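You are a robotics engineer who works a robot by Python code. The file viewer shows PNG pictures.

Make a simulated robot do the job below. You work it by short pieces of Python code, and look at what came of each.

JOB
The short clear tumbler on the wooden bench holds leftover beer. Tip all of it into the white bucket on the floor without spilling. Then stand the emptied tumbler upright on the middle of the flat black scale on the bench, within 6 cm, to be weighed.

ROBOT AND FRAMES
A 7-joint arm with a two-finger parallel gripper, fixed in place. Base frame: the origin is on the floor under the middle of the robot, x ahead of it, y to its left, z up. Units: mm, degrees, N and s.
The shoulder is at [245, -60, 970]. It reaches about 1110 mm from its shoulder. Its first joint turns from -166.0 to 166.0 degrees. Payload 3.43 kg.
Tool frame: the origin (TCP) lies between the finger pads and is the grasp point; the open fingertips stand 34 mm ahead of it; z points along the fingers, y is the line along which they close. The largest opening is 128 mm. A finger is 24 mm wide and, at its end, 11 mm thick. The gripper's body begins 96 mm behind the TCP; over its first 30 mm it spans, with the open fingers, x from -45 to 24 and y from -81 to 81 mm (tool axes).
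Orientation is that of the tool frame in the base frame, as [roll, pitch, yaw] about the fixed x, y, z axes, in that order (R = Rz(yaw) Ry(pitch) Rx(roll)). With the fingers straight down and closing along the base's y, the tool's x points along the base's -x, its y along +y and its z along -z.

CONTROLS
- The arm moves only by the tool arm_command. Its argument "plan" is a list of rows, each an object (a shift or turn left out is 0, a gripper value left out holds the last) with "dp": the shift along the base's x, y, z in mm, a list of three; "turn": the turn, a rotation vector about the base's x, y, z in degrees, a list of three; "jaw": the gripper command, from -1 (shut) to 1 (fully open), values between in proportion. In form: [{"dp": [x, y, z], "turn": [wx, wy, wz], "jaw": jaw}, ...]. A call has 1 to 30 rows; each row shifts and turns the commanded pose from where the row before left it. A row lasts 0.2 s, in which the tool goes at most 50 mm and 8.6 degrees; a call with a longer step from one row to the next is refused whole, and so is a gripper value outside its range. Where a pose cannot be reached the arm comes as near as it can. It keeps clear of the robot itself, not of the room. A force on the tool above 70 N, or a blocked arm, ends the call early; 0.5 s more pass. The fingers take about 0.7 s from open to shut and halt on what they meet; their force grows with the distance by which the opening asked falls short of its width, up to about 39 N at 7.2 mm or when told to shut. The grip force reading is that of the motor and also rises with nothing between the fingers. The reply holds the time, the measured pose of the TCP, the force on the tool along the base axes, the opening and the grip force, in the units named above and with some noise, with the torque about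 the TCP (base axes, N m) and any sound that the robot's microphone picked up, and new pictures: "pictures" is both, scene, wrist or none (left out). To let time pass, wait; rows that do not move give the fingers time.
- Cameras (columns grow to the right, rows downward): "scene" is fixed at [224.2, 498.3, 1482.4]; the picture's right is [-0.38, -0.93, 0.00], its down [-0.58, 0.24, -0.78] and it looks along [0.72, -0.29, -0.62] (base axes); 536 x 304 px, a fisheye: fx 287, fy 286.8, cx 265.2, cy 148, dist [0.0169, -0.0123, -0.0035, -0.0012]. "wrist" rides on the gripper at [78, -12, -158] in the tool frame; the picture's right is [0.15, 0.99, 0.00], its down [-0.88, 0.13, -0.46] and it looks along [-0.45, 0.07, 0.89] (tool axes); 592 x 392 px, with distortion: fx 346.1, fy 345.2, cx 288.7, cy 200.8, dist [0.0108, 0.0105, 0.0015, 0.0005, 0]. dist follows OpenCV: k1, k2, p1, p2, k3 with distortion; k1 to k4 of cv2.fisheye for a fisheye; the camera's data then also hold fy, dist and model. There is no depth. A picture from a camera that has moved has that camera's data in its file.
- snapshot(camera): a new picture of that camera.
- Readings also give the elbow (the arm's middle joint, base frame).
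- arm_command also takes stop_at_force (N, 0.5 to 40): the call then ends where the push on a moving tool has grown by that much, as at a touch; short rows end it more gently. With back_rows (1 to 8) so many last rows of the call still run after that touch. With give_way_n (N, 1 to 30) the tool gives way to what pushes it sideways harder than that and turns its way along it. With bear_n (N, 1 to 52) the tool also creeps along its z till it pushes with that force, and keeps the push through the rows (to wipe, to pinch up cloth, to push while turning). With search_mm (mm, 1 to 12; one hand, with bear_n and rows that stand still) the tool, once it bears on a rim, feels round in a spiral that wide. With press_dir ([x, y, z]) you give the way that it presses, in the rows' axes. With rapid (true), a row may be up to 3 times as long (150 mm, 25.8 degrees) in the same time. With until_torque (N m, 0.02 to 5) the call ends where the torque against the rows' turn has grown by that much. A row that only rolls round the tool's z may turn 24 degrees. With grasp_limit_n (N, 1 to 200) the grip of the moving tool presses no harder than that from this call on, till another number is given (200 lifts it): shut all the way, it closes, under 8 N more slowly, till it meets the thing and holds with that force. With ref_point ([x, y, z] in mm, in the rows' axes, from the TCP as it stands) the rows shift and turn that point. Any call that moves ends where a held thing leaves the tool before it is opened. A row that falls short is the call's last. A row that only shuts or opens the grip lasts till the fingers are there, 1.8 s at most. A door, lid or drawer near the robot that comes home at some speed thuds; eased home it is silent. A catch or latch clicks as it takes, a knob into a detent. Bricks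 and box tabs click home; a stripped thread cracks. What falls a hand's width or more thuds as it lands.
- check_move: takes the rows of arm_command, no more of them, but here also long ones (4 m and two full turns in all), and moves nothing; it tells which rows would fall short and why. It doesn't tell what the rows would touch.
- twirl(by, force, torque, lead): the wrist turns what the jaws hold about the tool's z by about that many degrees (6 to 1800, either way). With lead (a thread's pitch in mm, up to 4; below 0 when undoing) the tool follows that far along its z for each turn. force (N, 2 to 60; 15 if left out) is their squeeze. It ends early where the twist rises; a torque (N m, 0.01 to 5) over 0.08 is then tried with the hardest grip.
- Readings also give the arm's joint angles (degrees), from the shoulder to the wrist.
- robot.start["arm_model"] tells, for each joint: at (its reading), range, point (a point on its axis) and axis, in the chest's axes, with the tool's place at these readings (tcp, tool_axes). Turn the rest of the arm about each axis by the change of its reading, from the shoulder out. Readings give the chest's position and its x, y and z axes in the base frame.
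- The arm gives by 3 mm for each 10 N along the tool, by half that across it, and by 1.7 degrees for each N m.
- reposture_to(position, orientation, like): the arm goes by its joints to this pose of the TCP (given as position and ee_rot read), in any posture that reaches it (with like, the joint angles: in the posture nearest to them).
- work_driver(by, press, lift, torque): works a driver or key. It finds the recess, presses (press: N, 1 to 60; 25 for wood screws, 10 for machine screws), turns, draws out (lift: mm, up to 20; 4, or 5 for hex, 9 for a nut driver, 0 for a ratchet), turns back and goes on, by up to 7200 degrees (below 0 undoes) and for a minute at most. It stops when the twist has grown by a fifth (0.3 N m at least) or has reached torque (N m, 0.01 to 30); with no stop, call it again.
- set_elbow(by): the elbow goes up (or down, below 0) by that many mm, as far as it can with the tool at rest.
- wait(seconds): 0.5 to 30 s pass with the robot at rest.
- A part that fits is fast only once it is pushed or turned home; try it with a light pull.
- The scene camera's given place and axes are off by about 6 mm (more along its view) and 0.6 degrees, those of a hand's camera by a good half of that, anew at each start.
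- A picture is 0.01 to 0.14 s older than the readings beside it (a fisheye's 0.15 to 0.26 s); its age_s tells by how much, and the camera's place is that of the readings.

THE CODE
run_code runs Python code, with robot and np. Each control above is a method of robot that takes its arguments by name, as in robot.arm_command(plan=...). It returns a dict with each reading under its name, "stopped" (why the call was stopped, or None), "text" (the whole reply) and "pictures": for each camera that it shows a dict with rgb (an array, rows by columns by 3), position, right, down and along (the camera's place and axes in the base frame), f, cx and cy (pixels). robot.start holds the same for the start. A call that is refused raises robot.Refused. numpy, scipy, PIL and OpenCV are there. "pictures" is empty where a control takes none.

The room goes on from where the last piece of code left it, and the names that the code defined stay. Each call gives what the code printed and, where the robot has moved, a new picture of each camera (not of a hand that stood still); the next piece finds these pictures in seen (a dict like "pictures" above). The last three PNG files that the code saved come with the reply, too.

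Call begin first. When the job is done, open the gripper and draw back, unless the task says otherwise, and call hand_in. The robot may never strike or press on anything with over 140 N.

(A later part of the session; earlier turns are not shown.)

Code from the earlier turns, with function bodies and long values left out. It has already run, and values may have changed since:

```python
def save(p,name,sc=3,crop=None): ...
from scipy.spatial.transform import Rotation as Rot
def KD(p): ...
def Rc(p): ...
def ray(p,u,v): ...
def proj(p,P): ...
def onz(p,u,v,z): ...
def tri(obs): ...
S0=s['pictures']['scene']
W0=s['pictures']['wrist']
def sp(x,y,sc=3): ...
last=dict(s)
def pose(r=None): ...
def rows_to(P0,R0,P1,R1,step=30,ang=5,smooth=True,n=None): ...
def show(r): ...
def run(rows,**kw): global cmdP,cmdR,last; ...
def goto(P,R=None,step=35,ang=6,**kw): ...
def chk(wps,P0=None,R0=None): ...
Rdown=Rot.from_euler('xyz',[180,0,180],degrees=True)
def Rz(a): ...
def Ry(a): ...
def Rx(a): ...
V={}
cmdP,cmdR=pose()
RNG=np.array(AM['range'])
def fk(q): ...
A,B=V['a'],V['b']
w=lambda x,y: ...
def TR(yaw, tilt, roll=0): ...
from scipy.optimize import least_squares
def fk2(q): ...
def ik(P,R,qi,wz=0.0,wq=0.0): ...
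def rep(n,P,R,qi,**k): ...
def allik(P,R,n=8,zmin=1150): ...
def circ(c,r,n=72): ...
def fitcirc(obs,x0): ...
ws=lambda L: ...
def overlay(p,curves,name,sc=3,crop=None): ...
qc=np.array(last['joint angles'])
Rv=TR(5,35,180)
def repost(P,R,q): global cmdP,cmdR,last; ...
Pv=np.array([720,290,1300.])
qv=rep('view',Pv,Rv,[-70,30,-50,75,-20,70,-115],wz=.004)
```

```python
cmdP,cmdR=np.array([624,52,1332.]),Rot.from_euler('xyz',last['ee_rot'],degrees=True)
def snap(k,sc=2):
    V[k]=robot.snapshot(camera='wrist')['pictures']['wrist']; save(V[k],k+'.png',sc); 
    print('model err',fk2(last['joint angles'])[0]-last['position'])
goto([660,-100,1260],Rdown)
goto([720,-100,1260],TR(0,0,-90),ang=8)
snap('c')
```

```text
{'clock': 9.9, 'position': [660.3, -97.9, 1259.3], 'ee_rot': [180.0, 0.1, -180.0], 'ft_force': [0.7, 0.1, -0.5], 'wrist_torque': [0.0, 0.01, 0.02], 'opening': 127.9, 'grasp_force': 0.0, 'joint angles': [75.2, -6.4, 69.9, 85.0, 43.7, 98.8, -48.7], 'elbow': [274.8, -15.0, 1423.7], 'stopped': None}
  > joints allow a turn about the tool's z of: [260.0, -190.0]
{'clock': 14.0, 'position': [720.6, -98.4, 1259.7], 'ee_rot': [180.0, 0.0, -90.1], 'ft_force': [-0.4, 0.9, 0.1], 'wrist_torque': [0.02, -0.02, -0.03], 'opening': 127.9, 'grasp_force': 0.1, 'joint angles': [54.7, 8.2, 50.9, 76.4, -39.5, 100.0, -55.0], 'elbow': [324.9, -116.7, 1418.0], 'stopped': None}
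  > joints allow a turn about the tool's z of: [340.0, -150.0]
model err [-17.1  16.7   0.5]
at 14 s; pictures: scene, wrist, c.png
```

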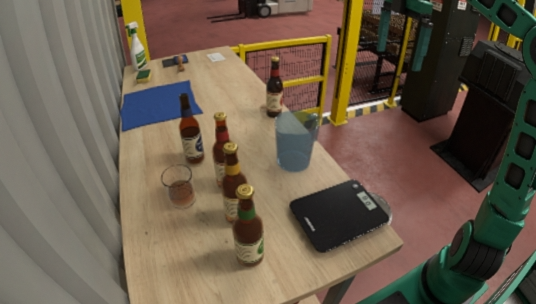

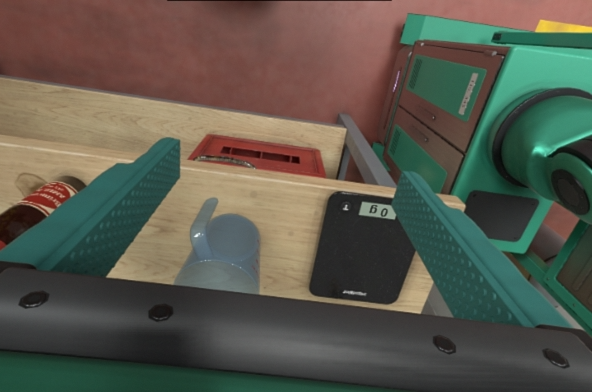

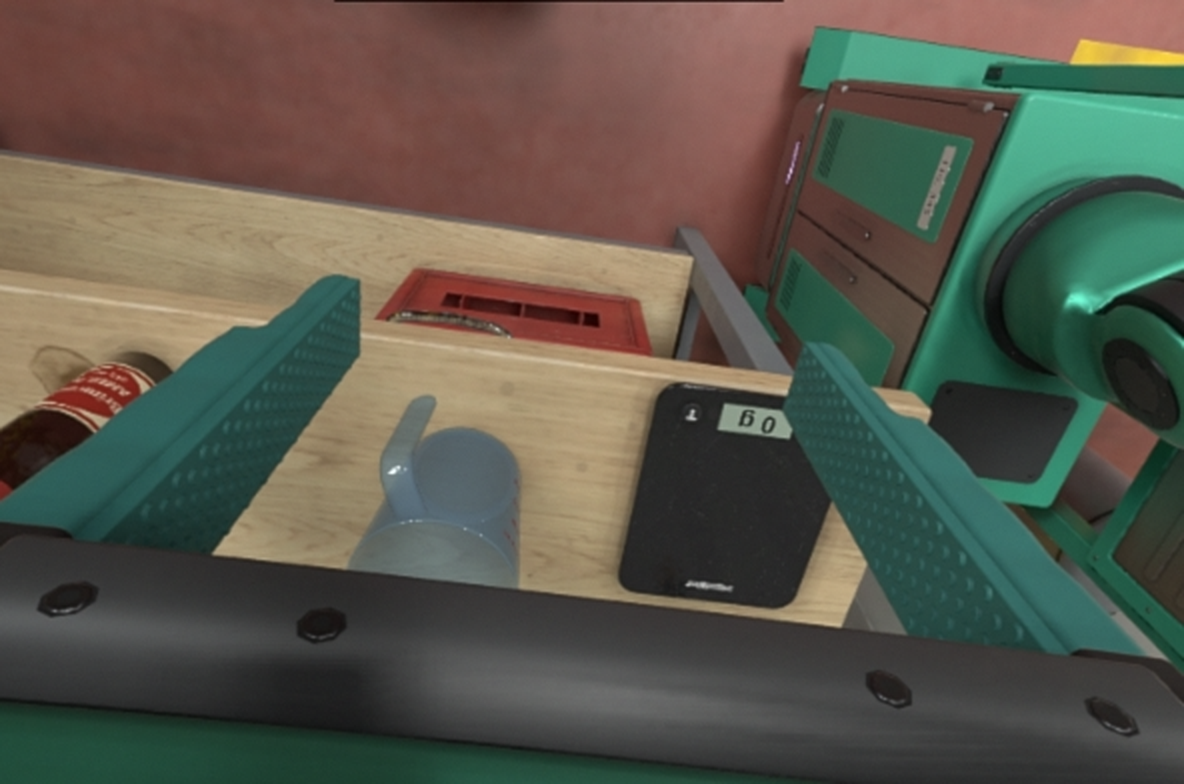

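```python
def fk2(q):
    P,R,pts,axs=fk(q); return P+np.array([17,0,-8.]),R,pts
chk([([720,100,1270],TR(0,15,-130)),([720,290,1280],TR(5,35,180))])
goto([720,100,1270],TR(0,15,-130),ang=7)
snap('d')
goto([720,290,1280],TR(5,35,180),ang=7)
snap('e')
```

```text
every row is in reach
{'clock': 17.0, 'position': [719.5, 101.2, 1269.4], 'ee_rot': [-168.9, -9.0, -50.5], 'ft_force': [-0.3, 1.1, -0.4], 'wrist_torque': [-0.09, -0.03, -0.03], 'opening': 127.9, 'grasp_force': 0.0, 'joint angles': [-56.7, 10.2, -58.6, 70.2, -85.6, 81.1, -43.9], 'elbow': [326.4, 6.1, 1414.8], 'stopped': None}
  > joints allow a turn about the tool's z of: [300.0, -120.0]
model err [-0.3  0.2  0.7]
{'clock': 20.0, 'position': [718.9, 291.4, 1280.3], 'ee_rot': [179.8, -34.4, 5.1], 'ft_force': [-0.3, -0.6, 0.5], 'wrist_torque': [-0.01, 0.02, 0.02], 'opening': 127.9, 'grasp_force': 0.1, 'joint angles': [-101.0, 31.6, -109.0, 74.2, -69.1, 54.6, -109.1], 'elbow': [238.7, 173.0, 1366.5], 'stopped': None}
  > joints allow a turn about the tool's z of: [30.0, -70.0]
model err [ 1.1 -0.5  1.3]
at 20 s; pictures: scene, wrist, d.png, e.png
```

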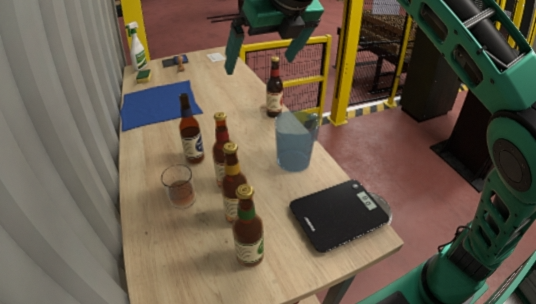

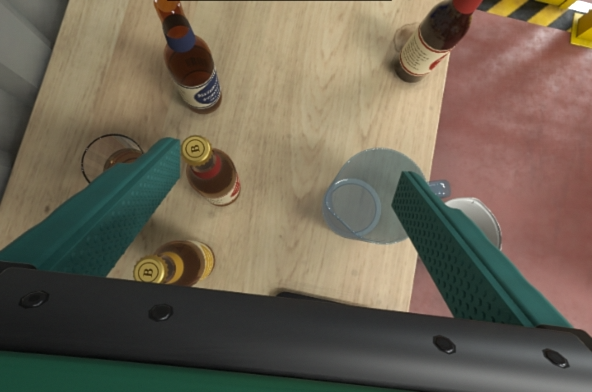

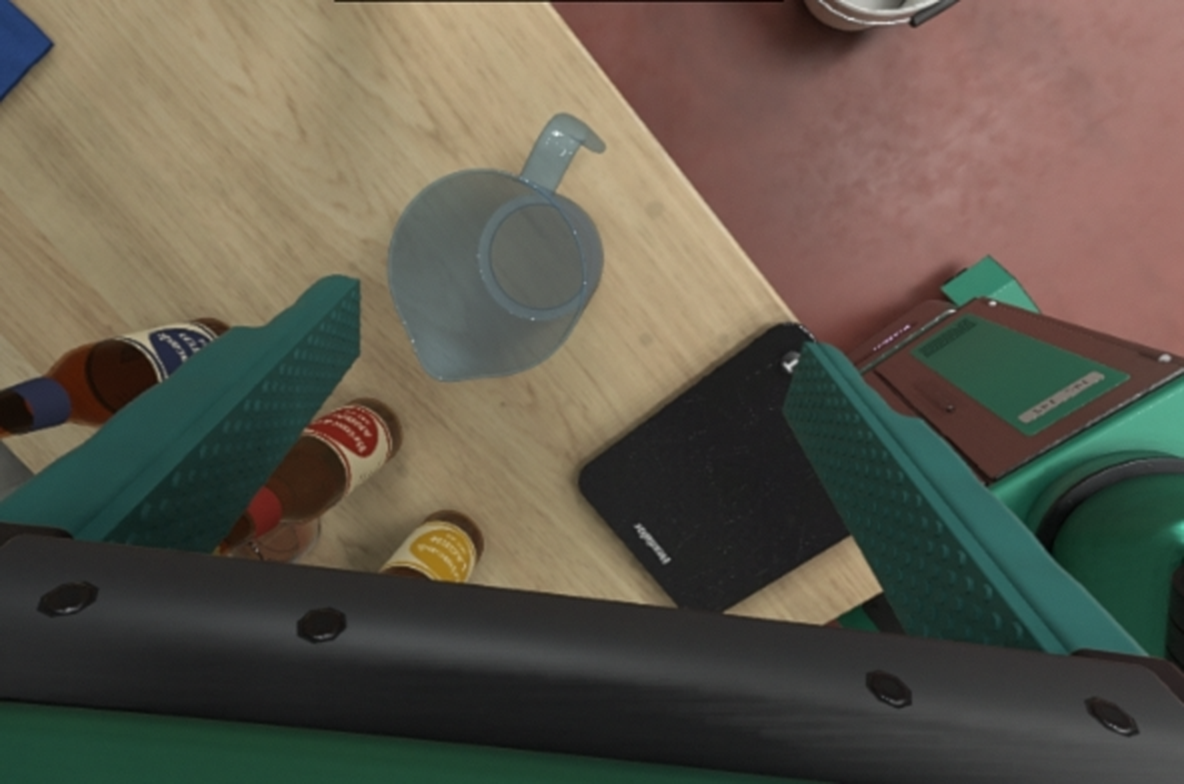

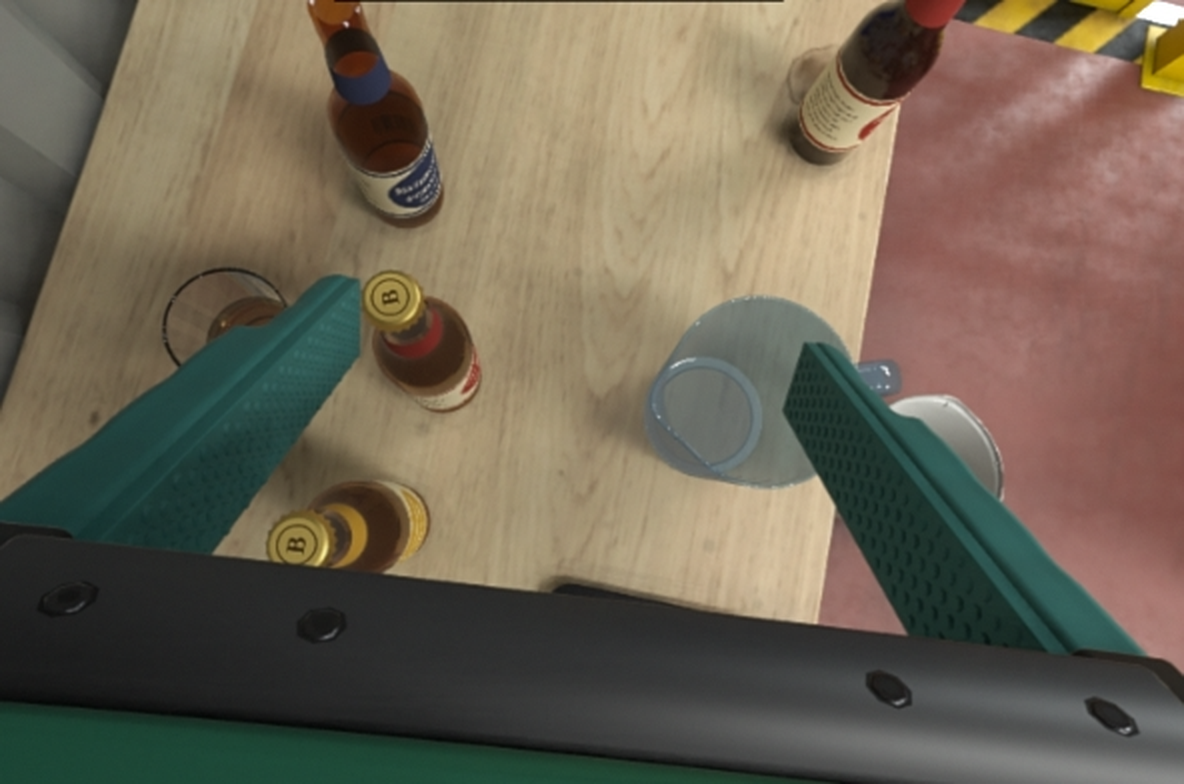

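```python
r=robot.set_elbow(by=40); last=r; show(r)
chk([([720,490,1250],TR(0,35,180))])
```

```text
{'clock': 20.6, 'position': [721.6, 292.0, 1280.1], 'ee_rot': [179.9, -34.2, 5.1], 'ft_force': [0.4, -0.6, -0.9], 'wrist_torque': [0.0, 0.05, 0.01], 'opening': 127.9, 'grasp_force': 0.2, 'joint angles': [-104.2, 29.0, -106.1, 76.3, -60.1, 57.9, -114.3], 'elbow': [232.1, 154.0, 1372.7], 'stopped': None}
  > out of reach, approached as far as the arm can: row 1
every row is in reach
at 21 s; pictures: scene, wrist
```

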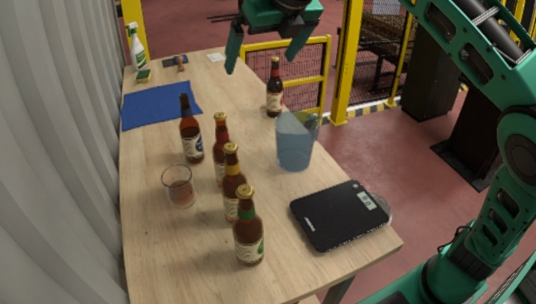

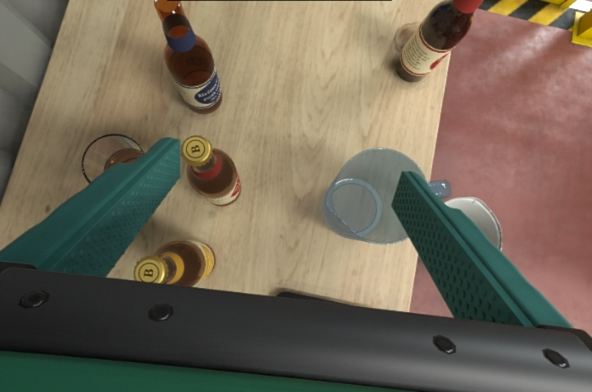

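```python
goto([720,420,1260],TR(0,35,180))
snap('f')
goto([700,520,1230],TR(0,35,180))
snap('g')
```

```text
{'clock': 22.3, 'position': [720.7, 420.7, 1259.6], 'ee_rot': [179.8, -34.4, 0.3], 'ft_force': [-0.2, 0.7, -1.0], 'wrist_torque': [-0.01, 0.01, 0.0], 'opening': 127.9, 'grasp_force': 0.0, 'joint angles': [-89.6, 31.3, -75.5, 59.0, -52.1, 69.9, -99.3], 'elbow': [288.0, 186.3, 1354.5], 'stopped': None}
  > joints allow a turn about the tool's z of: [360.0, -100.0]
model err [-0.1  0.3  1.1]
{'clock': 23.7, 'position': [700.1, 521.1, 1229.5], 'ee_rot': [179.8, -34.5, 0.2], 'ft_force': [-0.1, 0.3, -0.2], 'wrist_torque': [0.02, -0.03, 0.0], 'opening': 127.9, 'grasp_force': 0.1, 'joint angles': [-80.7, 36.9, -54.8, 45.3, -43.5, 78.9, -95.3], 'elbow': [326.7, 224.2, 1321.8], 'stopped': None}
  > joints allow a turn about the tool's z of: [360.0, -110.0]
model err [ 1.6 -0.6  1.5]
at 24 s; pictures: scene, wrist, f.png, g.png
```

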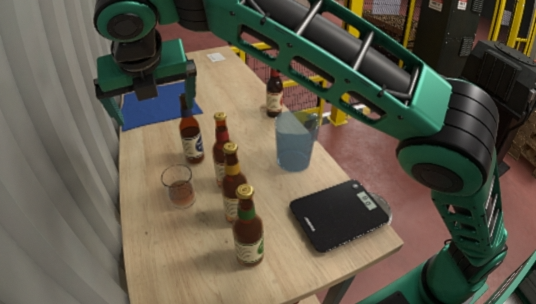

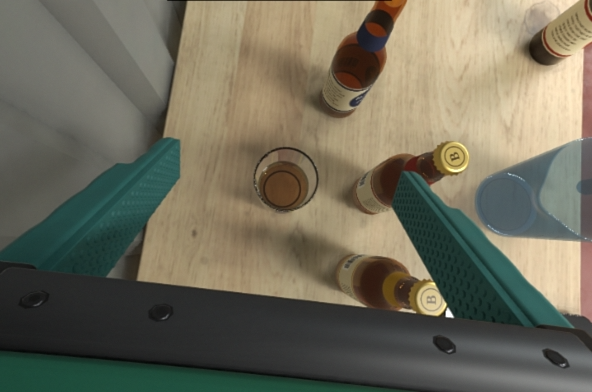

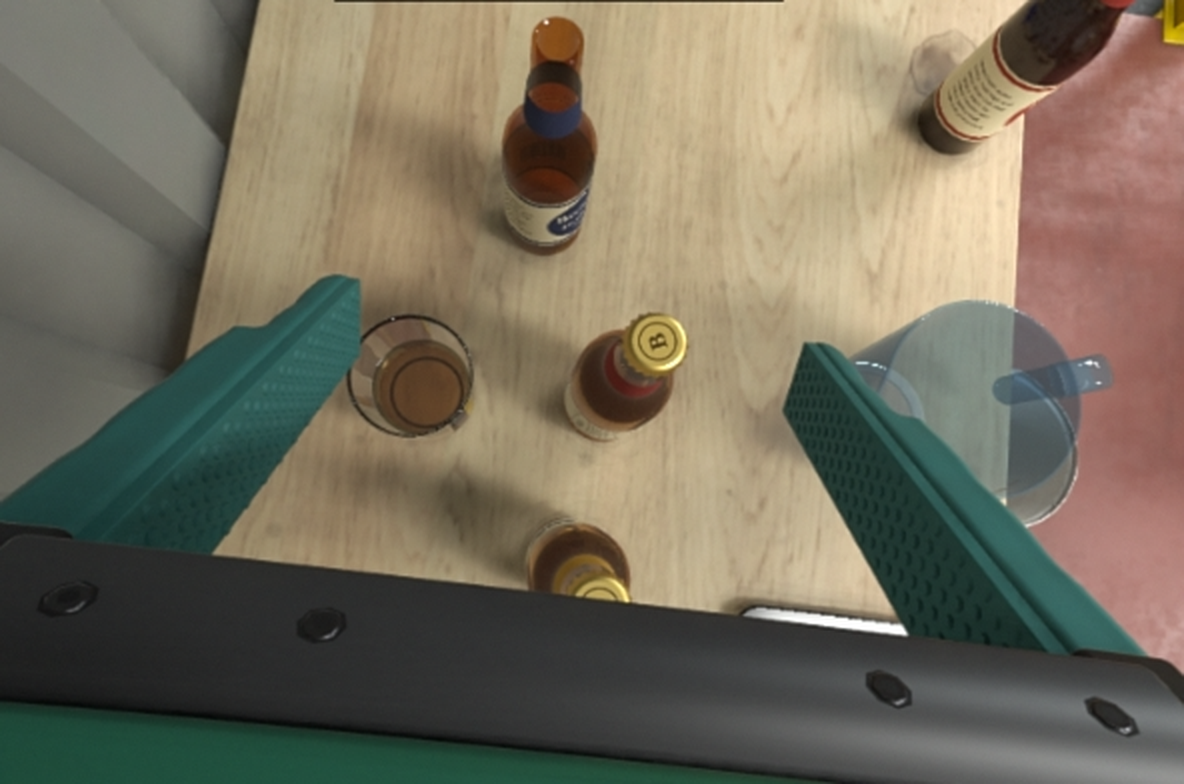

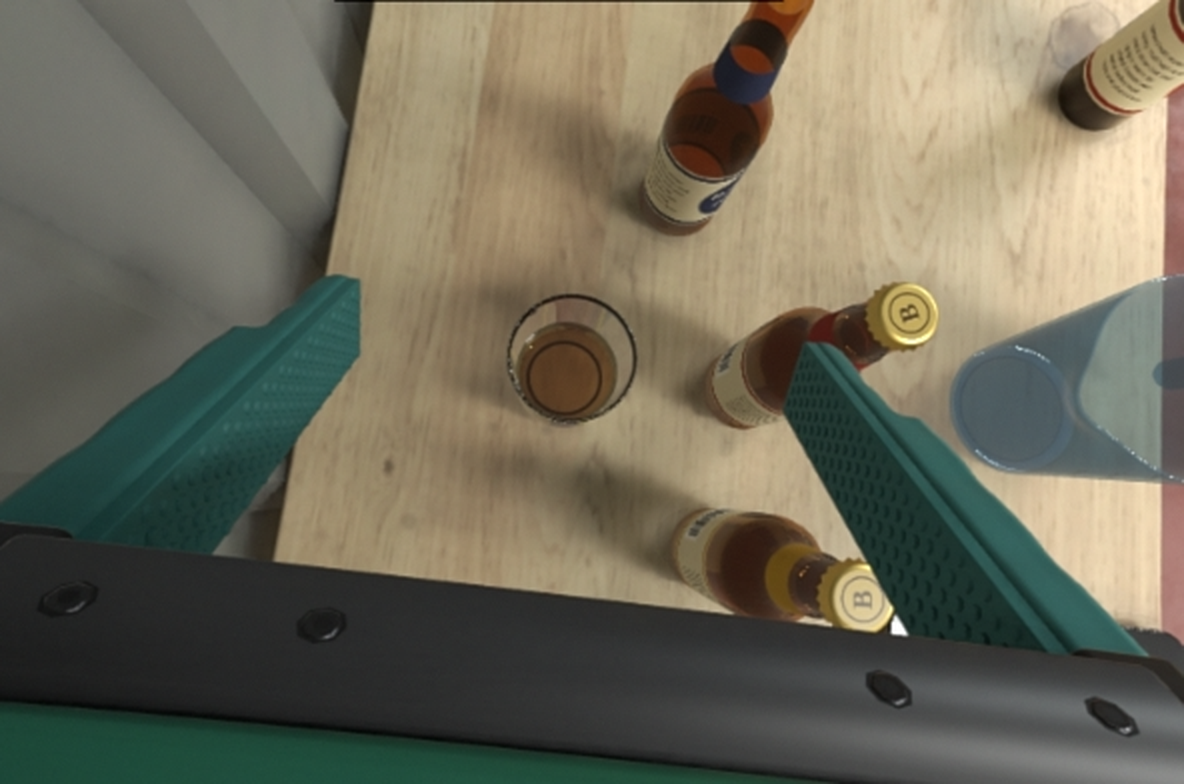

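```python
E,F,G,C,D=V['e'],V['f'],V['g'],V['c'],V['d']
tx,e=fitcirc([(G,ws([(572,295),(508,357),(636,358),(527,313),(618,313),(619,402),(527,403)])),
 (F,ws([(410,315),(347,375),(473,375),(410,436),(366,332),(455,333),(366,418)])),
 (E,ws([(226,268),(164,328),(182,287),(268,282),(177,362)])),
 (B,ws([(1064,445),(1172,422),(1135,392),(1102,478),(1085,408),(1152,460)]))],[761,515,1000,40])
print('rim',tx,e)
print('red',tri([(G,*w(908,313)),(F,*w(658,342)),(E,*w(391,296)),(B,*w(1061,529))]))
print('yellow',tri([(G,*w(862,599)),(E,*w(296,545)),(S0,*sp(691,438))]))
print('blue top',tri([(F,*w(557,40)),(S0,*sp(552,284))]))
print('green',onz(S0,*sp(736,570),1134))
print('knot',tri([(G,*w(388,466)),(E,*w(94,417)),(S0,*sp(438,698))]))
print('inner bottom',tri([(G,*w(564,378)),(F,*w(427,392)),(B,*w(1060,400))]))
print('bench edge',onz(G,*w(373,5),903),onz(G,*w(278,550),903))
print('T',tri([(W0,*w(953,190)),(A,*w(874,165)),(B,*w(604,147)),(C,*w(692,413)),(D,*w(793,362))]))
overlay(G,[circ(tx[:3],tx[3],36)],'a.png',8,(240,135,335,225))
overlay(B,[circ(tx[:3],tx[3],36)],'b.png',8,(495,165,592,250))
overlay(S0,[circ(tx[:3],tx[3],36)],'c.png',10,(150,155,210,215))
```

```text
rim [ 756.1  509.3 1003.2   38.1] 1.1310894086519405
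red (array([ 768. ,  380.3, 1136. ]), array([1.6, 1.3, 1.3, 2.2]))
yellow (array([ 650.6,  394.5, 1140.4]), array([1.5, 3.9, 3.6]))
blue top (array([ 894.5,  446.8, 1148.2]), array([3.8, 3.8]))
green [ 538.8  406.3 1134. ]
knot (array([680.4, 623.5, 916.5]), array([1.8, 4.3, 5.6]))
inner bottom (array([756. , 508.5, 935.6]), array([3.6, 2.3, 5. ]))
bench edge [1025.6  689.8  903. ] [613.1 689.2 903. ]
T (array([605.5,  68.4, 930.9]), array([1.1, 0.9, 4.4, 1.3, 2.4]))
at 24 s; pictures: a.png, b.png, c.png
```

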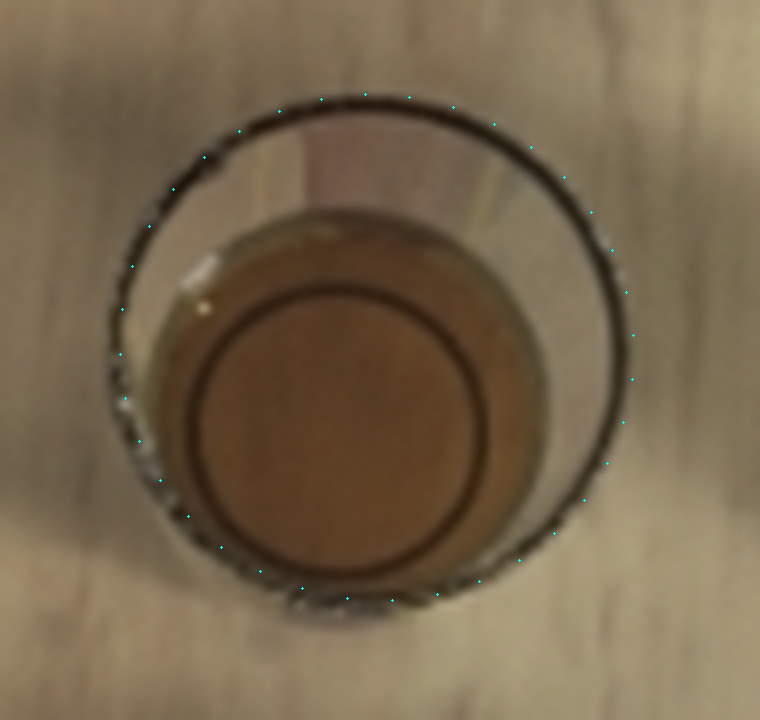

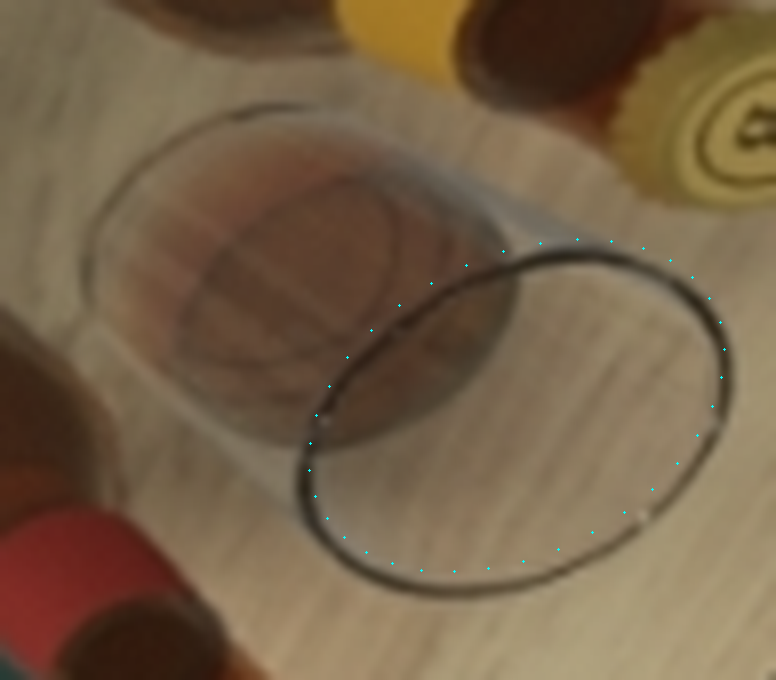

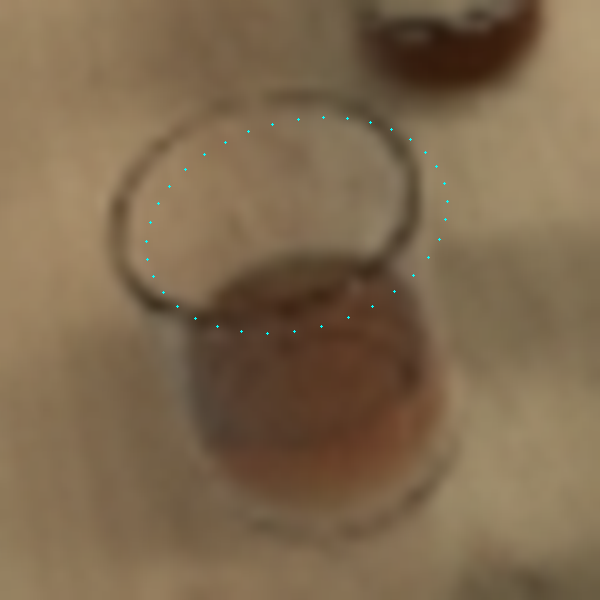

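```python
def corr(p,x):
    q=dict(p); R=Rc(p); R2=R@Rot.from_rotvec(x[:3],degrees=True).as_matrix()
    q['position']=np.array(p['position'],float)+R@x[3:6]; q['right'],q['down'],q['along']=R2.T; return q
PTS={'T':[(W0,*w(953,190)),(A,*w(874,165)),(B,*w(604,147)),(C,*w(692,413)),(D,*w(793,362)),(S0,*sp(1066,557))],
'red':[(G,*w(908,313)),(F,*w(658,342)),(E,*w(391,296)),(B,*w(1061,529)),(S0,*sp(660,344))],
'yel':[(G,*w(862,599)),(E,*w(296,545)),(S0,*sp(691,438))],
'knot':[(G,*w(388,466)),(E,*w(94,417)),(S0,*sp(438,698))],
'grip':[(W0,*w(433,155)),(A,*w(447,147)),(B,*w(322,141))],
'logo':[(A,*w(1126,123)),(B,*w(847,105)),(C,*w(710,586)),(D,*w(652,544)),(S0,*sp(929,672))],
'disp':[(W0,*w(990,93)),(A,*w(901,88)),(B,*w(617,68)),(S0,*sp(1100,602))],
'blue':[(F,*w(557,40)),(S0,*sp(552,284))],
'spot':[(B,*w(676,256)),(C,*w(508,388)),(D,*w(654,210))],
}
cz=lambda x0,y0,sc,L:[((x+.5)/sc-.5+x0,(y+.5)/sc-.5+y0) for x,y in L]
RIM=[(G,cz(240,135,8,[(365,103),(116,345),(622,350),(190,180),(545,175),(545,535),(180,510)])),
(B,cz(495,165,8,[(303,480),(727,385),(580,256),(460,593),(400,325),(640,520),(690,290),(335,550)])),
(F,ws([(410,315),(347,375),(473,375),(410,436),(366,332),(455,333),(366,418)])),
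(E,ws([(226,268),(164,328),(182,287),(268,282),(177,362)])),
(S0,cz(150,155,10,[(118,230),(413,190),(310,97),(150,300),(180,130),(380,260),(385,125)]))]
names=list(PTS)
def cc(p,x): return corr(p,x[6:12] if p['model']=='fisheye' else x[:6])
def fba(x):
    res=[]
    for i,n in enumerate(names):
        X=x[16+3*i:19+3*i]
        for p,u,v in PTS[n]: res+=list(proj(cc(p,x),X)[0]-[u,v])
    for p,pts in RIM:
        q=cc(p,x)
        for u,v in pts:
            o,d=ray(q,u,v); t=(x[14]-o[2])/d[2]; X=o+d*t
            res.append((np.hypot(*(X[:2]-x[12:14]))-x[15])*p['f']/t*.7)
    res+=list(x[:3]/.4*.6)+list(x[3:6]/3.5*.6)+list(x[6:9]/.6*.6)+list(x[9:12]/7*.6)
    return np.array(res)
x0=np.r_[np.zeros(12),tx,np.concatenate([tri(PTS[n])[0] for n in names])]
o=least_squares(fba,x0,loss='soft_l1'); XB=o.x
print('wrist',XB[:6].round(2).tolist(),'scene',XB[6:12].round(2).tolist(),'rms',np.std(o.fun))
print('rim',XB[12:16])
for i,n in enumerate(names): print(n,XB[16+3*i:19+3*i])
k=lambda p:cc(p,XB)
tx=XB[12:16]
bs,e=fitcirc([(k(B),cz(495,165,8,[(86,280),(130,175),(200,122),(280,105)])),(k(S0),cz(150,155,10,[(260,528),(340,537),(420,505),(452,455)]))],[758,510,910,35]); print('base',bs,e)
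for z in (905,910,915,920):
    print(z,[np.hypot(*(onz(k(B),u,v,z)[:2]-tx[:2])).round(1) for u,v in cz(495,165,8,[(86,280),(130,175),(200,122),(280,105)])])
for z in (945,950,955,960,965):
    print('level',z,[np.hypot(*(onz(k(B),u,v,z)[:2]-tx[:2])).round(1) for u,v in cz(495,165,8,[(520,280),(450,395),(290,450)])],[np.hypot(*(onz(k(G),u,v,z)[:2]-tx[:2])).round(1) for u,v in cz(240,135,8,[(345,208),(550,415),(143,420)])])
print('green',onz(k(S0),*sp(736,570),1136))
print('scale corners')
for p,L in ((C,[(668,384),(620,588),(790,606)]),(B,[(575,180),(832,215)]),(A,[(840,197),(1098,230)]),(D,[(580,478),(795,322)])):
    print([onz(k(p),*w(*a),930).round(0).tolist() for a in L])
print([onz(k(S0),*sp(*a),930).round(0).tolist() for a in [(868,610),(1068,538),(1170,660),(962,755)]])
```

```text
wrist [0.28, -0.2, -0.11, -0.23, -0.41, 1.84] scene [-0.68, 0.73, 0.43, -1.73, 2.18, -2.84] rms 4.171008375922941
rim [759.  512.  995.7  38.5]
T [605.2  68.4 921.8]
red [ 770.1  381.3 1130.8]
yel [ 650.9  393.6 1132.1]
knot [681.6 626.7 905.8]
grip [ 737.3 -377.4  226.1]
logo [549.6 244.9 919.5]
disp [549.8  69.7 918.5]
blue [ 906.1  445.3 1131.9]
spot [745.  181.3 679.3]
base [759.5 512.7 904.1  33.5] 0.22755745535010174
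905 [np.float64(33.6), np.float64(32.8), np.float64(33.2), np.float64(32.7)]
910 [np.float64(36.2), np.float64(36.9), np.float64(36.9), np.float64(35.0)]
915 [np.float64(39.0), np.float64(41.0), np.float64(40.7), np.float64(37.7)]
920 [np.float64(42.1), np.float64(45.1), np.float64(44.6), np.float64(40.6)]
level 945 [np.float64(33.9), np.float64(34.1), np.float64(34.5)] [np.float64(34.0), np.float64(34.2), np.float64(34.5)]
level 950 [np.float64(30.5), np.float64(29.1), np.float64(32.2)] [np.float64(32.8), np.float64(33.5), np.float64(34.5)]
level 955 [np.float64(27.6), np.float64(24.1), np.float64(30.6)] [np.float64(31.6), np.float64(32.9), np.float64(34.6)]
level 960 [np.float64(25.4), np.float64(19.1), np.float64(29.7)] [np.float64(30.3), np.float64(32.2), np.float64(34.6)]
level 965 [np.float64(23.9), np.float64(14.1), np.float64(29.5)] [np.float64(29.1), np.float64(31.7), np.float64(34.7)]
green [ 525.6  407.2 1136. ]
scale corners
[[632.0, 42.0, 930.0], [633.0, 250.0, 930.0], [475.0, 248.0, 930.0]]
[[633.0, 51.0, 930.0], [631.0, 256.0, 930.0]]
[[630.0, 46.0, 930.0], [626.0, 255.0, 930.0]]
[[630.0, 252.0, 930.0], [630.0, 50.0, 930.0]]
[[621.0, 266.0, 930.0], [621.0, 58.0, 930.0], [464.0, 61.0, 930.0], [467.0, 265.0, 930.0]]
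at 24 s; pictures: none, as the robot has not moved
```

```python
del PTS['spot']; names=list(PTS)
x0=np.r_[np.zeros(12),tx,np.concatenate([tri(PTS[n])[0] for n in names])]
o=least_squares(fba,x0,loss='soft_l1'); XB=o.x; tx=XB[12:16]
print('wrist',XB[:6].round(2).tolist(),'scene',XB[6:12].round(2).tolist(),'rms',np.std(o.fun)); print('rim',tx)
for i,n in enumerate(names): print(n,XB[16+3*i:19+3*i])
ZB=904
BOT={'green':(526,407),'yel':(651,394),'red':(770,381),'blue':(906,445)}
def botpts():
    out=[]
    for n,(x,y) in BOT.items():
        for z,r in [(z,31) for z in range(910,1045,15)]+[(1055,27),(1070,20),(1085,17),(1100,16),(1115,15),(1132,15)]:
            out.append(circ((x,y,z),r,16))
    return np.concatenate(out)
BP=botpts()
def segd(Pts,a,b):
    d=b-a;t=np.clip((Pts-a)@d/(d@d),0,1); return np.linalg.norm(Pts-(a+t[:,None]*d),axis=1)
def boxd(Q,lo,hi): return np.linalg.norm(np.maximum(np.maximum(np.array(lo)-Q,Q-np.array(hi)),0),axis=1)
def clear(q,half=81):
    P,R,pts=fk2(q); pts=pts+[10,0,-5]; Q=R.inv().apply(BP-P)
    return dict(fore=segd(BP,pts[3],pts[4]).min()-55,wr=segd(BP,pts[4],pts[5]).min()-60,w7=segd(BP,pts[5],P-R.apply([0,0,150])).min()-55,
      body=boxd(Q,[-50,-90,-170],[30,90,-96]).min(),fing=boxd(Q,[-12,-half,-96],[12,half,34]).min(),cam=boxd(Q,[30,-60,-190],[105,45,-135]).min(),wall=690-max(pts[4,1]+60,pts[5,1]+60,(P+R.apply([0,-90,-170]))[1],(P+R.apply([0,90,-170]))[1]))
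for yaw in (0,-10,-20):
  for th in (35,40,45,50):
    q,e=ik(np.array([759,512,948.]),TR(yaw,th,180),last['joint angles'],wz=0.01)
    print(yaw,th,q.round(0),round(e),fk2(q)[2][3].round(0),{a:round(b) for a,b in clear(q).items()})
```

```text
wrist [0.4, -0.17, -0.11, -0.42, 0.5, 1.57] scene [-0.64, 0.73, 0.46, -1.64, 2.65, -3.21] rms 0.4004010941736816
rim [758.8 512.  995.9  38.5]
T [605.   68.4 921.9]
red [ 769.8  381.3 1131.1]
yel [ 650.5  393.6 1132.1]
knot [681.7 626.7 905.7]
grip [ 735.7 -377.3  226.3]
logo [549.2 245.1 919.3]
disp [549.5  69.9 918.8]
blue [ 906.   445.4 1132.2]
0 35 [ -79.   39.  -30.   83.   15.   41. -134.] 0 [ 327.  246. 1300.] {'fore': 16, 'wr': 15, 'w7': 40, 'body': 0, 'fing': 19, 'cam': 62, 'wall': 88}
0 40 [ -83.   40.  -33.   85.   16.   37. -132.] 0 [ 308.  254. 1296.] {'fore': 9, 'wr': 7, 'w7': 37, 'body': 0, 'fing': 19, 'cam': 59, 'wall': 88}
0 45 [ -84.   40.  -32.   88.   23.   32. -134.] 0 [ 300.  257. 1295.] {'fore': 9, 'wr': 7, 'w7': 35, 'body': 0, 'fing': 19, 'cam': 53, 'wall': 88}
0 50 [ -85.   41.  -31.   89.   28.   27. -134.] 0 [ 292.  262. 1291.] {'fore': 15, 'wr': 12, 'w7': 33, 'body': 0, 'fing': 16, 'cam': 49, 'wall': 88}
-10 35 [ -78.   42.  -27.   77.   23.   48. -130.] 0 [ 335.  261. 1282.] {'fore': 22, 'wr': 32, 'w7': 55, 'body': 14, 'fing': 16, 'cam': 71, 'wall': 72}
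-10 40 [ -79.   43.  -26.   79.   29.   44. -132.] 0 [ 326.  266. 1280.] {'fore': 23, 'wr': 33, 'w7': 54, 'body': 14, 'fing': 16, 'cam': 67, 'wall': 70}
-10 45 [ -84.   44.  -32.   81.   28.   41. -129.] 0 [ 302.  280. 1271.] {'fore': 27, 'wr': 35, 'w7': 53, 'body': 14, 'fing': 16, 'cam': 65, 'wall': 69}
-10 50 [ -83.   45.  -27.   82.   38.   36. -132.] 0 [ 304.  282. 1268.] {'fore': 36, 'wr': 47, 'w7': 53, 'body': 14, 'fing': 16, 'cam': 64, 'wall': 67}
-20 35 [ -82.   47.  -39.   72.   12.   58. -115.] 0 [ 320.  290. 1254.] {'fore': 24, 'wr': 46, 'w7': 69, 'body': 27, 'fing': 16, 'cam': 73, 'wall': 60}
-20 40 [ -83.   48.  -36.   73.   23.   55. -121.] 0 [ 312.  296. 1249.] {'fore': 29, 'wr': 52, 'w7': 70, 'body': 27, 'fing': 16, 'cam': 78, 'wall': 56}
-20 45 [ -84.   49.  -33.   73.   34.   51. -126.] 0 [ 309.  302. 1242.] {'fore': 38, 'wr': 65, 'w7': 71, 'body': 27, 'fing': 17, 'cam': 78, 'wall': 52}
-20 50 [ -85.   51.  -33.   73.   38.   48. -128.] 0 [ 298.  312. 1231.] {'fore': 50, 'wr': 76, 'w7': 72, 'body': 27, 'fing': 15, 'cam': 78, 'wall': 49}
at 24 s; pictures: none, as the robot has not moved
```

```python
Rg=TR(-19,48,180); PG=np.array([758.8,512,947.])
chk([([759,512,1200],Rg),([759,512,1080],Rg),(PG,Rg)])
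def cl(): print({a:round(b) for a,b in clear(last['joint angles'],last['opening']/2+17).items()})
goto([759,512,1200],Rg,step=25,ang=4); run([dict(jaw=0.66)]); cl()
```

```text
every row is in reach
{'clock': 26.1, 'position': [758.2, 513.9, 1199.7], 'ee_rot': [179.7, -47.3, -18.7], 'ft_force': [0.2, 0.3, -0.1], 'wrist_torque': [-0.03, -0.02, -0.03], 'opening': 127.9, 'grasp_force': 0.1, 'joint angles': [-82.0, 48.0, -68.0, 41.6, -36.0, 80.2, -87.1], 'elbow': [330.3, 280.4, 1261.4], 'stopped': None}
  > joints allow a turn about the tool's z of: [340.0, -110.0]
{'clock': 26.9, 'position': [759.5, 513.0, 1199.9], 'ee_rot': [179.7, -47.2, -18.7], 'ft_force': [0.4, -0.7, 0.2], 'wrist_torque': [0.05, 0.02, 0.0], 'opening': 105.9, 'grasp_force': 0.1, 'joint angles': [-82.1, 47.9, -68.1, 41.9, -36.1, 80.1, -87.1], 'elbow': [328.8, 277.2, 1263.4], 'stopped': None}
  > mean force: [0.17, 0.07, 0.1]
  > joints allow a turn about the tool's z of: [340.0, -110.0]
{'fore': 147, 'wr': 204, 'w7': 165, 'body': 111, 'fing': 60, 'cam': 202, 'wall': 51}
at 27 s; pictures: scene, wrist
```

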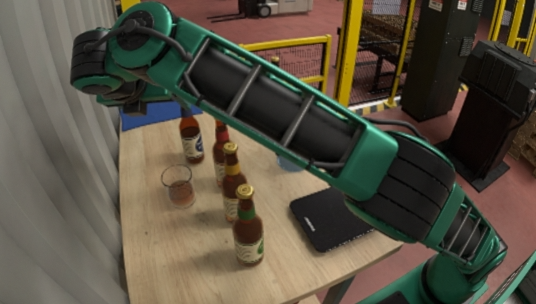

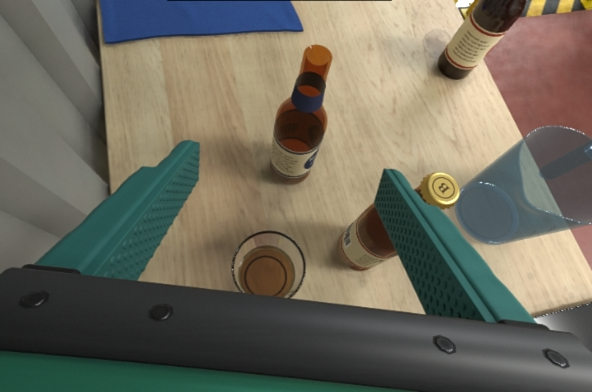

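```python
bx,e=fitcirc([(k(W0),ws([(325,228),(352,170),(478,302),(440,325),(495,240)])),
 (k(A),cz(150,50,5,[(120,290),(160,185),(300,121),(430,160),(500,260),(515,370),(450,480),(160,425)])),
 (k(B),ws([(225,205),(247,158),(250,268),(386,235)]))],[870,-390,250,130]); print('bucket',bx,e)
TH=48
def PR(az,tilt): # az: azimuth the hand points to with the tumbler upright; tilt: tip away from the hand
    return Rz(az)*Ry(tilt)*TR(0,TH,180)
BC=np.array([bx[0],bx[1]])
route=[([759,512,1230],PR(-19,0)),([760,250,1230],PR(-35,0)),([780,-100,1200],PR(-70,0)),([780,-380,1000],PR(-110,0)),([840,-420,650],PR(-125,0)),
 ([870,-410,470],PR(-130,5)),([890,-405,420],PR(-160,25)),([900,-405,380],PR(-200,45)),([915,-412,350],PR(-208,70)),([915,-412,350],PR(-208,95)),([905,-408,360],PR(-208,125))]
q=last['joint angles']
for P,R in route:
    q=rep(str(P),P,R,q,wz=.001)
chk(route)
back=[([915,-412,350],PR(-208,70)),([890,-405,420],PR(-160,25)),([840,-420,650],PR(-125,0)),([780,-380,1000],PR(-110,0)),([700,-100,1100],PR(-70,0)),([550,153,1100],PR(-50,0)),([550,153,962],PR(-50,0))]
for P,R in back:
    q=rep(str(P),P,R,q,wz=.001)
chk(route+back)
```

```text
bucket [ 878.1 -399.8  248.9  140.3] 0.5799082028985775
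[759, 512, 1230] [-81.  47. -64.  39. -24.  84. -98.] err 0.0 elb [ 337.  274. 1268.] w5 [ 524.  497. 1403.] w6 [ 566.  573. 1406.]
[760, 250, 1230] [-100.   46. -108.   81.  -40.   64.  -98.] err 0.0 elb [ 229.  263. 1292.] w5 [ 518.  314. 1423.] w6 [ 590.  357. 1406.]
[780, -100, 1200] [ -82.   41. -106.   99.   -5.   61. -122.] err 0.0 elb [ 324.  221. 1321.] w5 [ 619.  108. 1375.] w6 [ 699.   75. 1376.]
[780, -380, 1000] [ -32.   49.  -75.   97.    0.   55. -101.] err 0.0 elb [ 564.   93. 1260.] w5 [ 777. -138. 1199.] w6 [ 827. -205. 1176.]
[840, -420, 650] [ -4.  73. -34.  75.  20.  54. -82.] err 0.0 elb [ 692.  -51. 1068.] w5 [ 891. -202.  867.] w6 [ 930. -267.  826.]
[870, -410, 470] [  3.  93. -30.  51.  11.  61. -67.] err 0.0 elb [ 697. -105.  913.] w5 [ 915. -229.  713.] w6 [ 963. -279.  662.]
[890, -405, 420] [ 19.  95. -14.  36.   0.  67. -40.] err 0.0 elb [ 668. -215.  888.] w5 [ 908. -338.  714.] w6 [ 965. -372.  659.]
[900, -405, 380] [28. 90. -0. 52.  0. 41. -8.] err 0.0 elb [ 647. -275.  931.] w5 [ 849. -384.  707.] w6 [ 895. -410.  639.]
[915, -412, 350] [28. 87. -0. 71. -0.  0. -0.] err 0.0 elb [ 648. -277.  950.] w5 [ 786. -353.  671.] w6 [ 815. -368.  591.]
[915, -412, 350] [ 28.  91.  -0.  81.  -1. -38.  -1.] err 0.0 elb [ 646. -277.  922.] w5 [ 724. -320.  615.] w6 [ 736. -326.  529.]
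[905, -408, 360] [ 28. 103.  -1.  76.  -1. -76.  -0.] err 0.0 elb [ 628. -266.  828.] w5 [ 670. -293.  511.] w6 [ 672. -293.  425.]
every row is in reach
[915, -412, 350] [28. 87. -0. 71. -0.  0. -0.] err 0.0 elb [ 648. -277.  950.] w5 [ 786. -353.  671.] w6 [ 815. -368.  591.]
[890, -405, 420] [ 19.  95. -14.  36.   0.  67. -40.] err 0.0 elb [ 668. -215.  888.] w5 [ 908. -338.  714.] w6 [ 965. -372.  659.]
[840, -420, 650] [ -4.  73. -34.  75.  20.  54. -82.] err 0.0 elb [ 692.  -51. 1068.] w5 [ 891. -202.  867.] w6 [ 930. -267.  826.]
[780, -380, 1000] [ -31.   46.  -70.   97.    8.   55. -105.] err 0.0 elb [ 556.   81. 1274.] w5 [ 779. -135. 1196.] w6 [ 827. -205. 1176.]
[700, -100, 1100] [-103.   21.  -91.  119.   41.   46. -131.] err 0.0 elb [ 249.  107. 1395.] w5 [ 550.  126. 1286.] w6 [ 619.   75. 1276.]
[550, 153, 1100] [-144.   28.  -93.  120.   46.   63. -123.] err 0.1 elb [  98.   98. 1373.] w5 [ 327.  298. 1272.] w6 [ 413.  296. 1276.]
[550, 153, 962] [-103.   15.  -32.  131.   54.   49.  -99.] err 0.0 elb [ 233.   94. 1400.] w5 [ 333.  292. 1169.] w6 [ 413.  296. 1138.]
every row is in reach
at 27 s; pictures: scene, wrist
```

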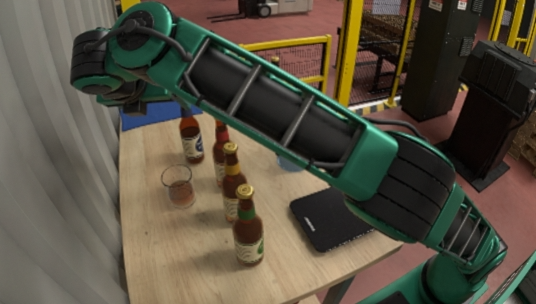

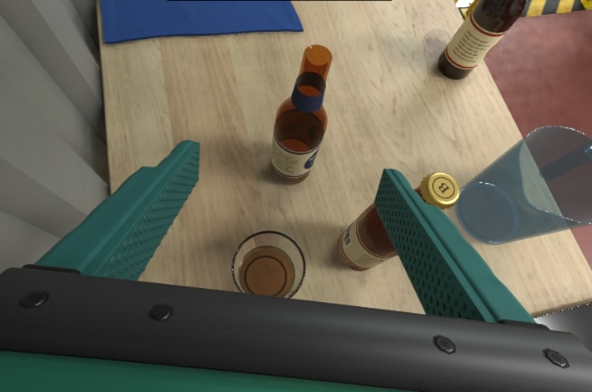

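```python
goto([759,512,1110],Rg,step=20); cl()
goto([759,512,1050],Rg,step=15); cl()
snap('h')
overlay(k(V['h']),[circ(tx[:3],tx[3],36),circ((759,512,904),34,24)],'h.png',2)
```

```text
{'clock': 29.0, 'position': [759.0, 513.7, 1109.0], 'ee_rot': [179.7, -47.3, -18.7], 'ft_force': [-0.1, -0.8, -0.1], 'wrist_torque': [0.01, 0.04, 0.0], 'opening': 105.9, 'grasp_force': 0.0, 'joint angles': [-90.6, 53.8, -79.4, 57.7, -38.6, 65.5, -84.2], 'elbow': [280.9, 314.7, 1234.5], 'stopped': None}
  > joints allow a turn about the tool's z of: [350.0, -130.0]
{'fore': 110, 'wr': 139, 'w7': 107, 'body': 54, 'fing': 40, 'cam': 128, 'wall': 50}
{'clock': 30.6, 'position': [759.3, 513.5, 1049.5], 'ee_rot': [179.7, -47.3, -18.7], 'ft_force': [0.6, 0.2, -0.7], 'wrist_torque': [-0.03, -0.03, -0.03], 'opening': 105.9, 'grasp_force': 0.1, 'joint angles': [-93.9, 58.2, -82.2, 65.4, -37.3, 58.1, -84.0], 'elbow': [256.3, 333.7, 1207.3], 'stopped': None}
  > joints allow a turn about the tool's z of: [340.0, -120.0]
{'fore': 78, 'wr': 96, 'w7': 87, 'body': 44, 'fing': 25, 'cam': 95, 'wall': 51}
model err [ 2.5 -0.3  1.1]
at 31 s; pictures: scene, wrist, h.png
```

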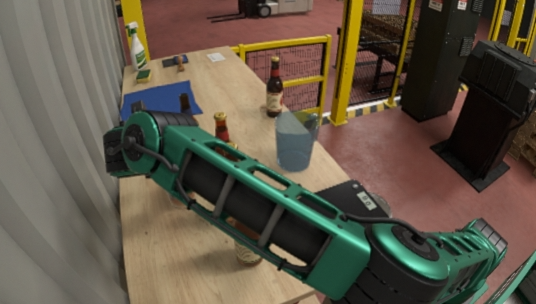

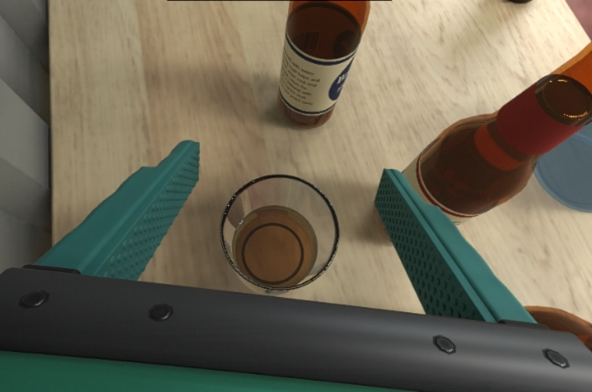

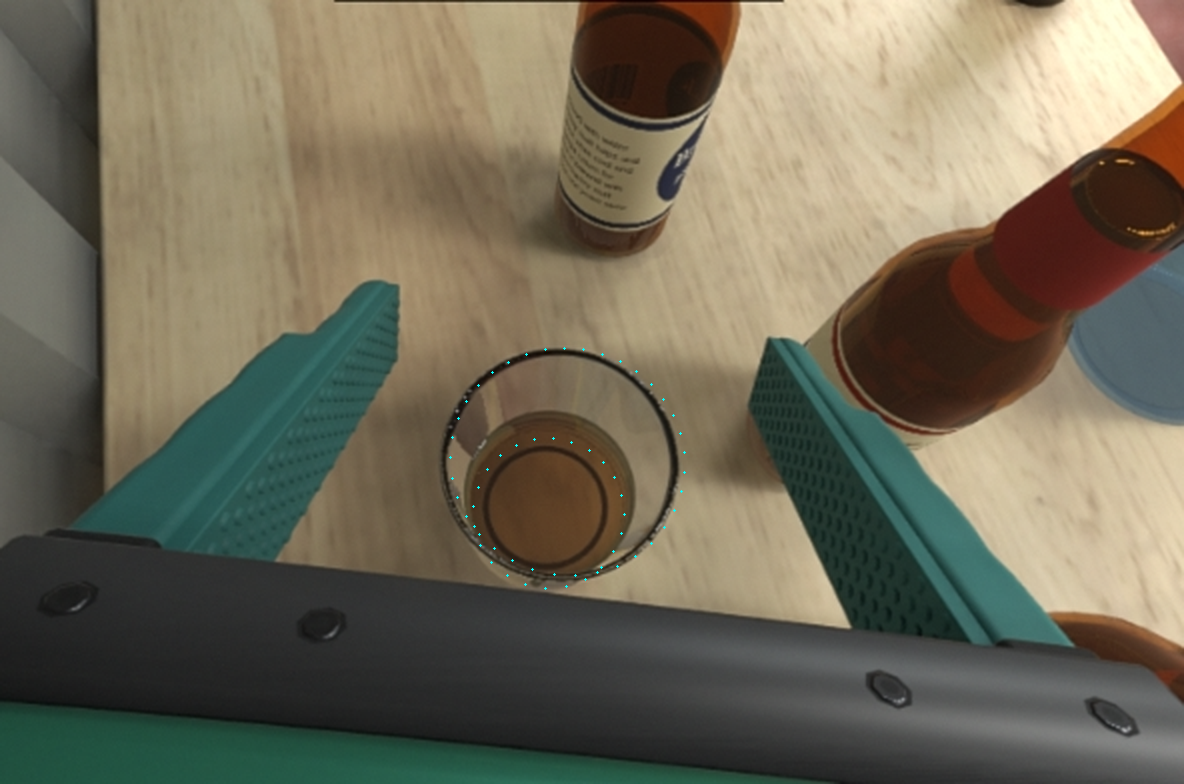

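```python
H=V['h']
t2,e=fitcirc([(k(H),ws([(558,350),(443,463),(677,465),(476,381),(643,383),(642,545),(560,577)]))],[759,512,996,38.5]);print(t2,e)
print(onz(k(H),*w(560,464),996))
r=robot.set_elbow(by=30); last=r; show(r); cl()
```

```text
[ 708.   543.6 1193.8    3.5] 0.31865506176373115
[756.4 515.6 996. ]
{'clock': 31.6, 'position': [759.4, 514.1, 1051.1], 'ee_rot': [179.7, -47.2, -18.7], 'ft_force': [0.7, 0.5, 0.5], 'wrist_torque': [0.04, -0.01, -0.03], 'opening': 105.9, 'grasp_force': 0.2, 'joint angles': [-94.1, 52.9, -68.5, 68.6, -10.0, 60.7, -103.2], 'elbow': [257.8, 315.5, 1232.3], 'stopped': None}
{'fore': 75, 'wr': 84, 'w7': 86, 'body': 44, 'fing': 25, 'cam': 95, 'wall': 51}
at 32 s; pictures: scene, wrist
```

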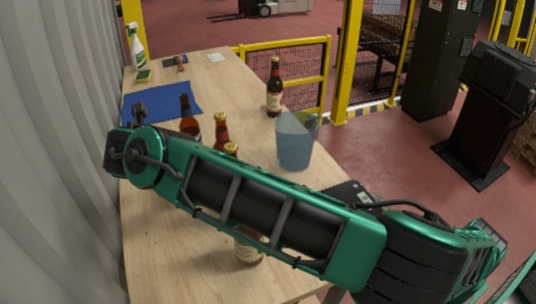

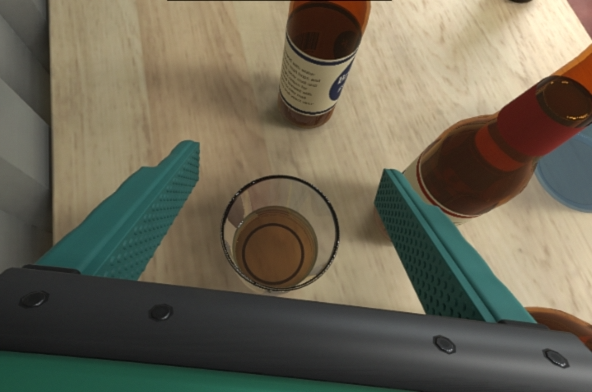

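```python
def fitxy(p,pts,z):
    Q=np.array([onz(p,u,v,z) for u,v in pts])[:,:2]
    return least_squares(lambda x:np.hypot(*(Q-x[:2]).T)-x[2],[*Q.mean(0),38]).x
print(fitxy(k(H),ws([(558,350),(443,463),(677,465),(476,381),(643,383),(642,545),(560,577)]),996))
def ikz(P,R,qi,ez):
    def f(q):
        p,r,pts=fk2(q); return np.r_[(p-P),(r*R.inv()).as_rotvec(degrees=True)*4,.3*(ez-pts[3,2])]
    o=least_squares(f,np.clip(qi,RNG[:,0]+.1,RNG[:,1]-.1),bounds=(RNG[:,0],RNG[:,1])); return o.x,np.linalg.norm(o.fun[:6])
for ez in (1150,1180,1200,1220,1235,1250):
    q,e=ikz(PG,Rg,last['joint angles'],ez); print(ez,q.round(0),round(e,1),fk2(q)[2][3].round(0),{a:round(b) for a,b in clear(q,70).items()})
```

```text
[758.9 514.4  38.4]
1150 [-97.  66. -83.  74. -36.  48. -81.] 0.0 [ 236.  360. 1150.] {'fore': 38, 'wr': 48, 'w7': 70, 'body': 26, 'fing': 24, 'cam': 77, 'wall': 52}
1180 [-97.  61. -72.  76. -19.  51. -92.] 0.0 [ 238.  346. 1180.] {'fore': 37, 'wr': 44, 'w7': 70, 'body': 26, 'fing': 24, 'cam': 77, 'wall': 52}
1200 [ -95.   57.  -64.   77.   -5.   51. -101.] 0.0 [ 245.  335. 1200.] {'fore': 38, 'wr': 46, 'w7': 70, 'body': 26, 'fing': 24, 'cam': 77, 'wall': 52}
1220 [ -92.   54.  -53.   77.   11.   51. -111.] 0.0 [ 262.  322. 1220.] {'fore': 41, 'wr': 53, 'w7': 70, 'body': 26, 'fing': 24, 'cam': 77, 'wall': 52}
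1235 [ -87.   50.  -39.   75.   29.   49. -123.] 0.0 [ 289.  310. 1235.] {'fore': 43, 'wr': 64, 'w7': 70, 'body': 26, 'fing': 24, 'cam': 77, 'wall': 52}
1250 [ -78.   48.  -18.   72.   52.   44. -137.] 0.9 [ 335.  295. 1244.] {'fore': 41, 'wr': 80, 'w7': 69, 'body': 25, 'fing': 24, 'cam': 76, 'wall': 53}
at 32 s; pictures: none, as the robot has not moved
```

```python
goto([758.5,512.7,995],Rg,step=10,stop_at_force=5); cl()
sc=robot.snapshot(camera='scene')['pictures']['scene']; save(sc,'a.png',3)
```

```text
{'clock': 34.8, 'position': [759.1, 513.4, 994.1], 'ee_rot': [179.8, -47.2, -18.7], 'ft_force': [0.2, -0.2, 1.1], 'wrist_torque': [-0.01, 0.01, 0.0], 'opening': 105.9, 'grasp_force': 0.1, 'joint angles': [-95.0, 55.6, -67.2, 73.0, -9.1, 55.6, -101.1], 'elbow': [251.3, 327.7, 1212.9], 'stopped': None}
  > joints allow a turn about the tool's z of: [330.0, -120.0]
{'fore': 50, 'wr': 57, 'w7': 81, 'body': 34, 'fing': 25, 'cam': 89, 'wall': 50}
at 35 s; pictures: scene, wrist, a.png
```

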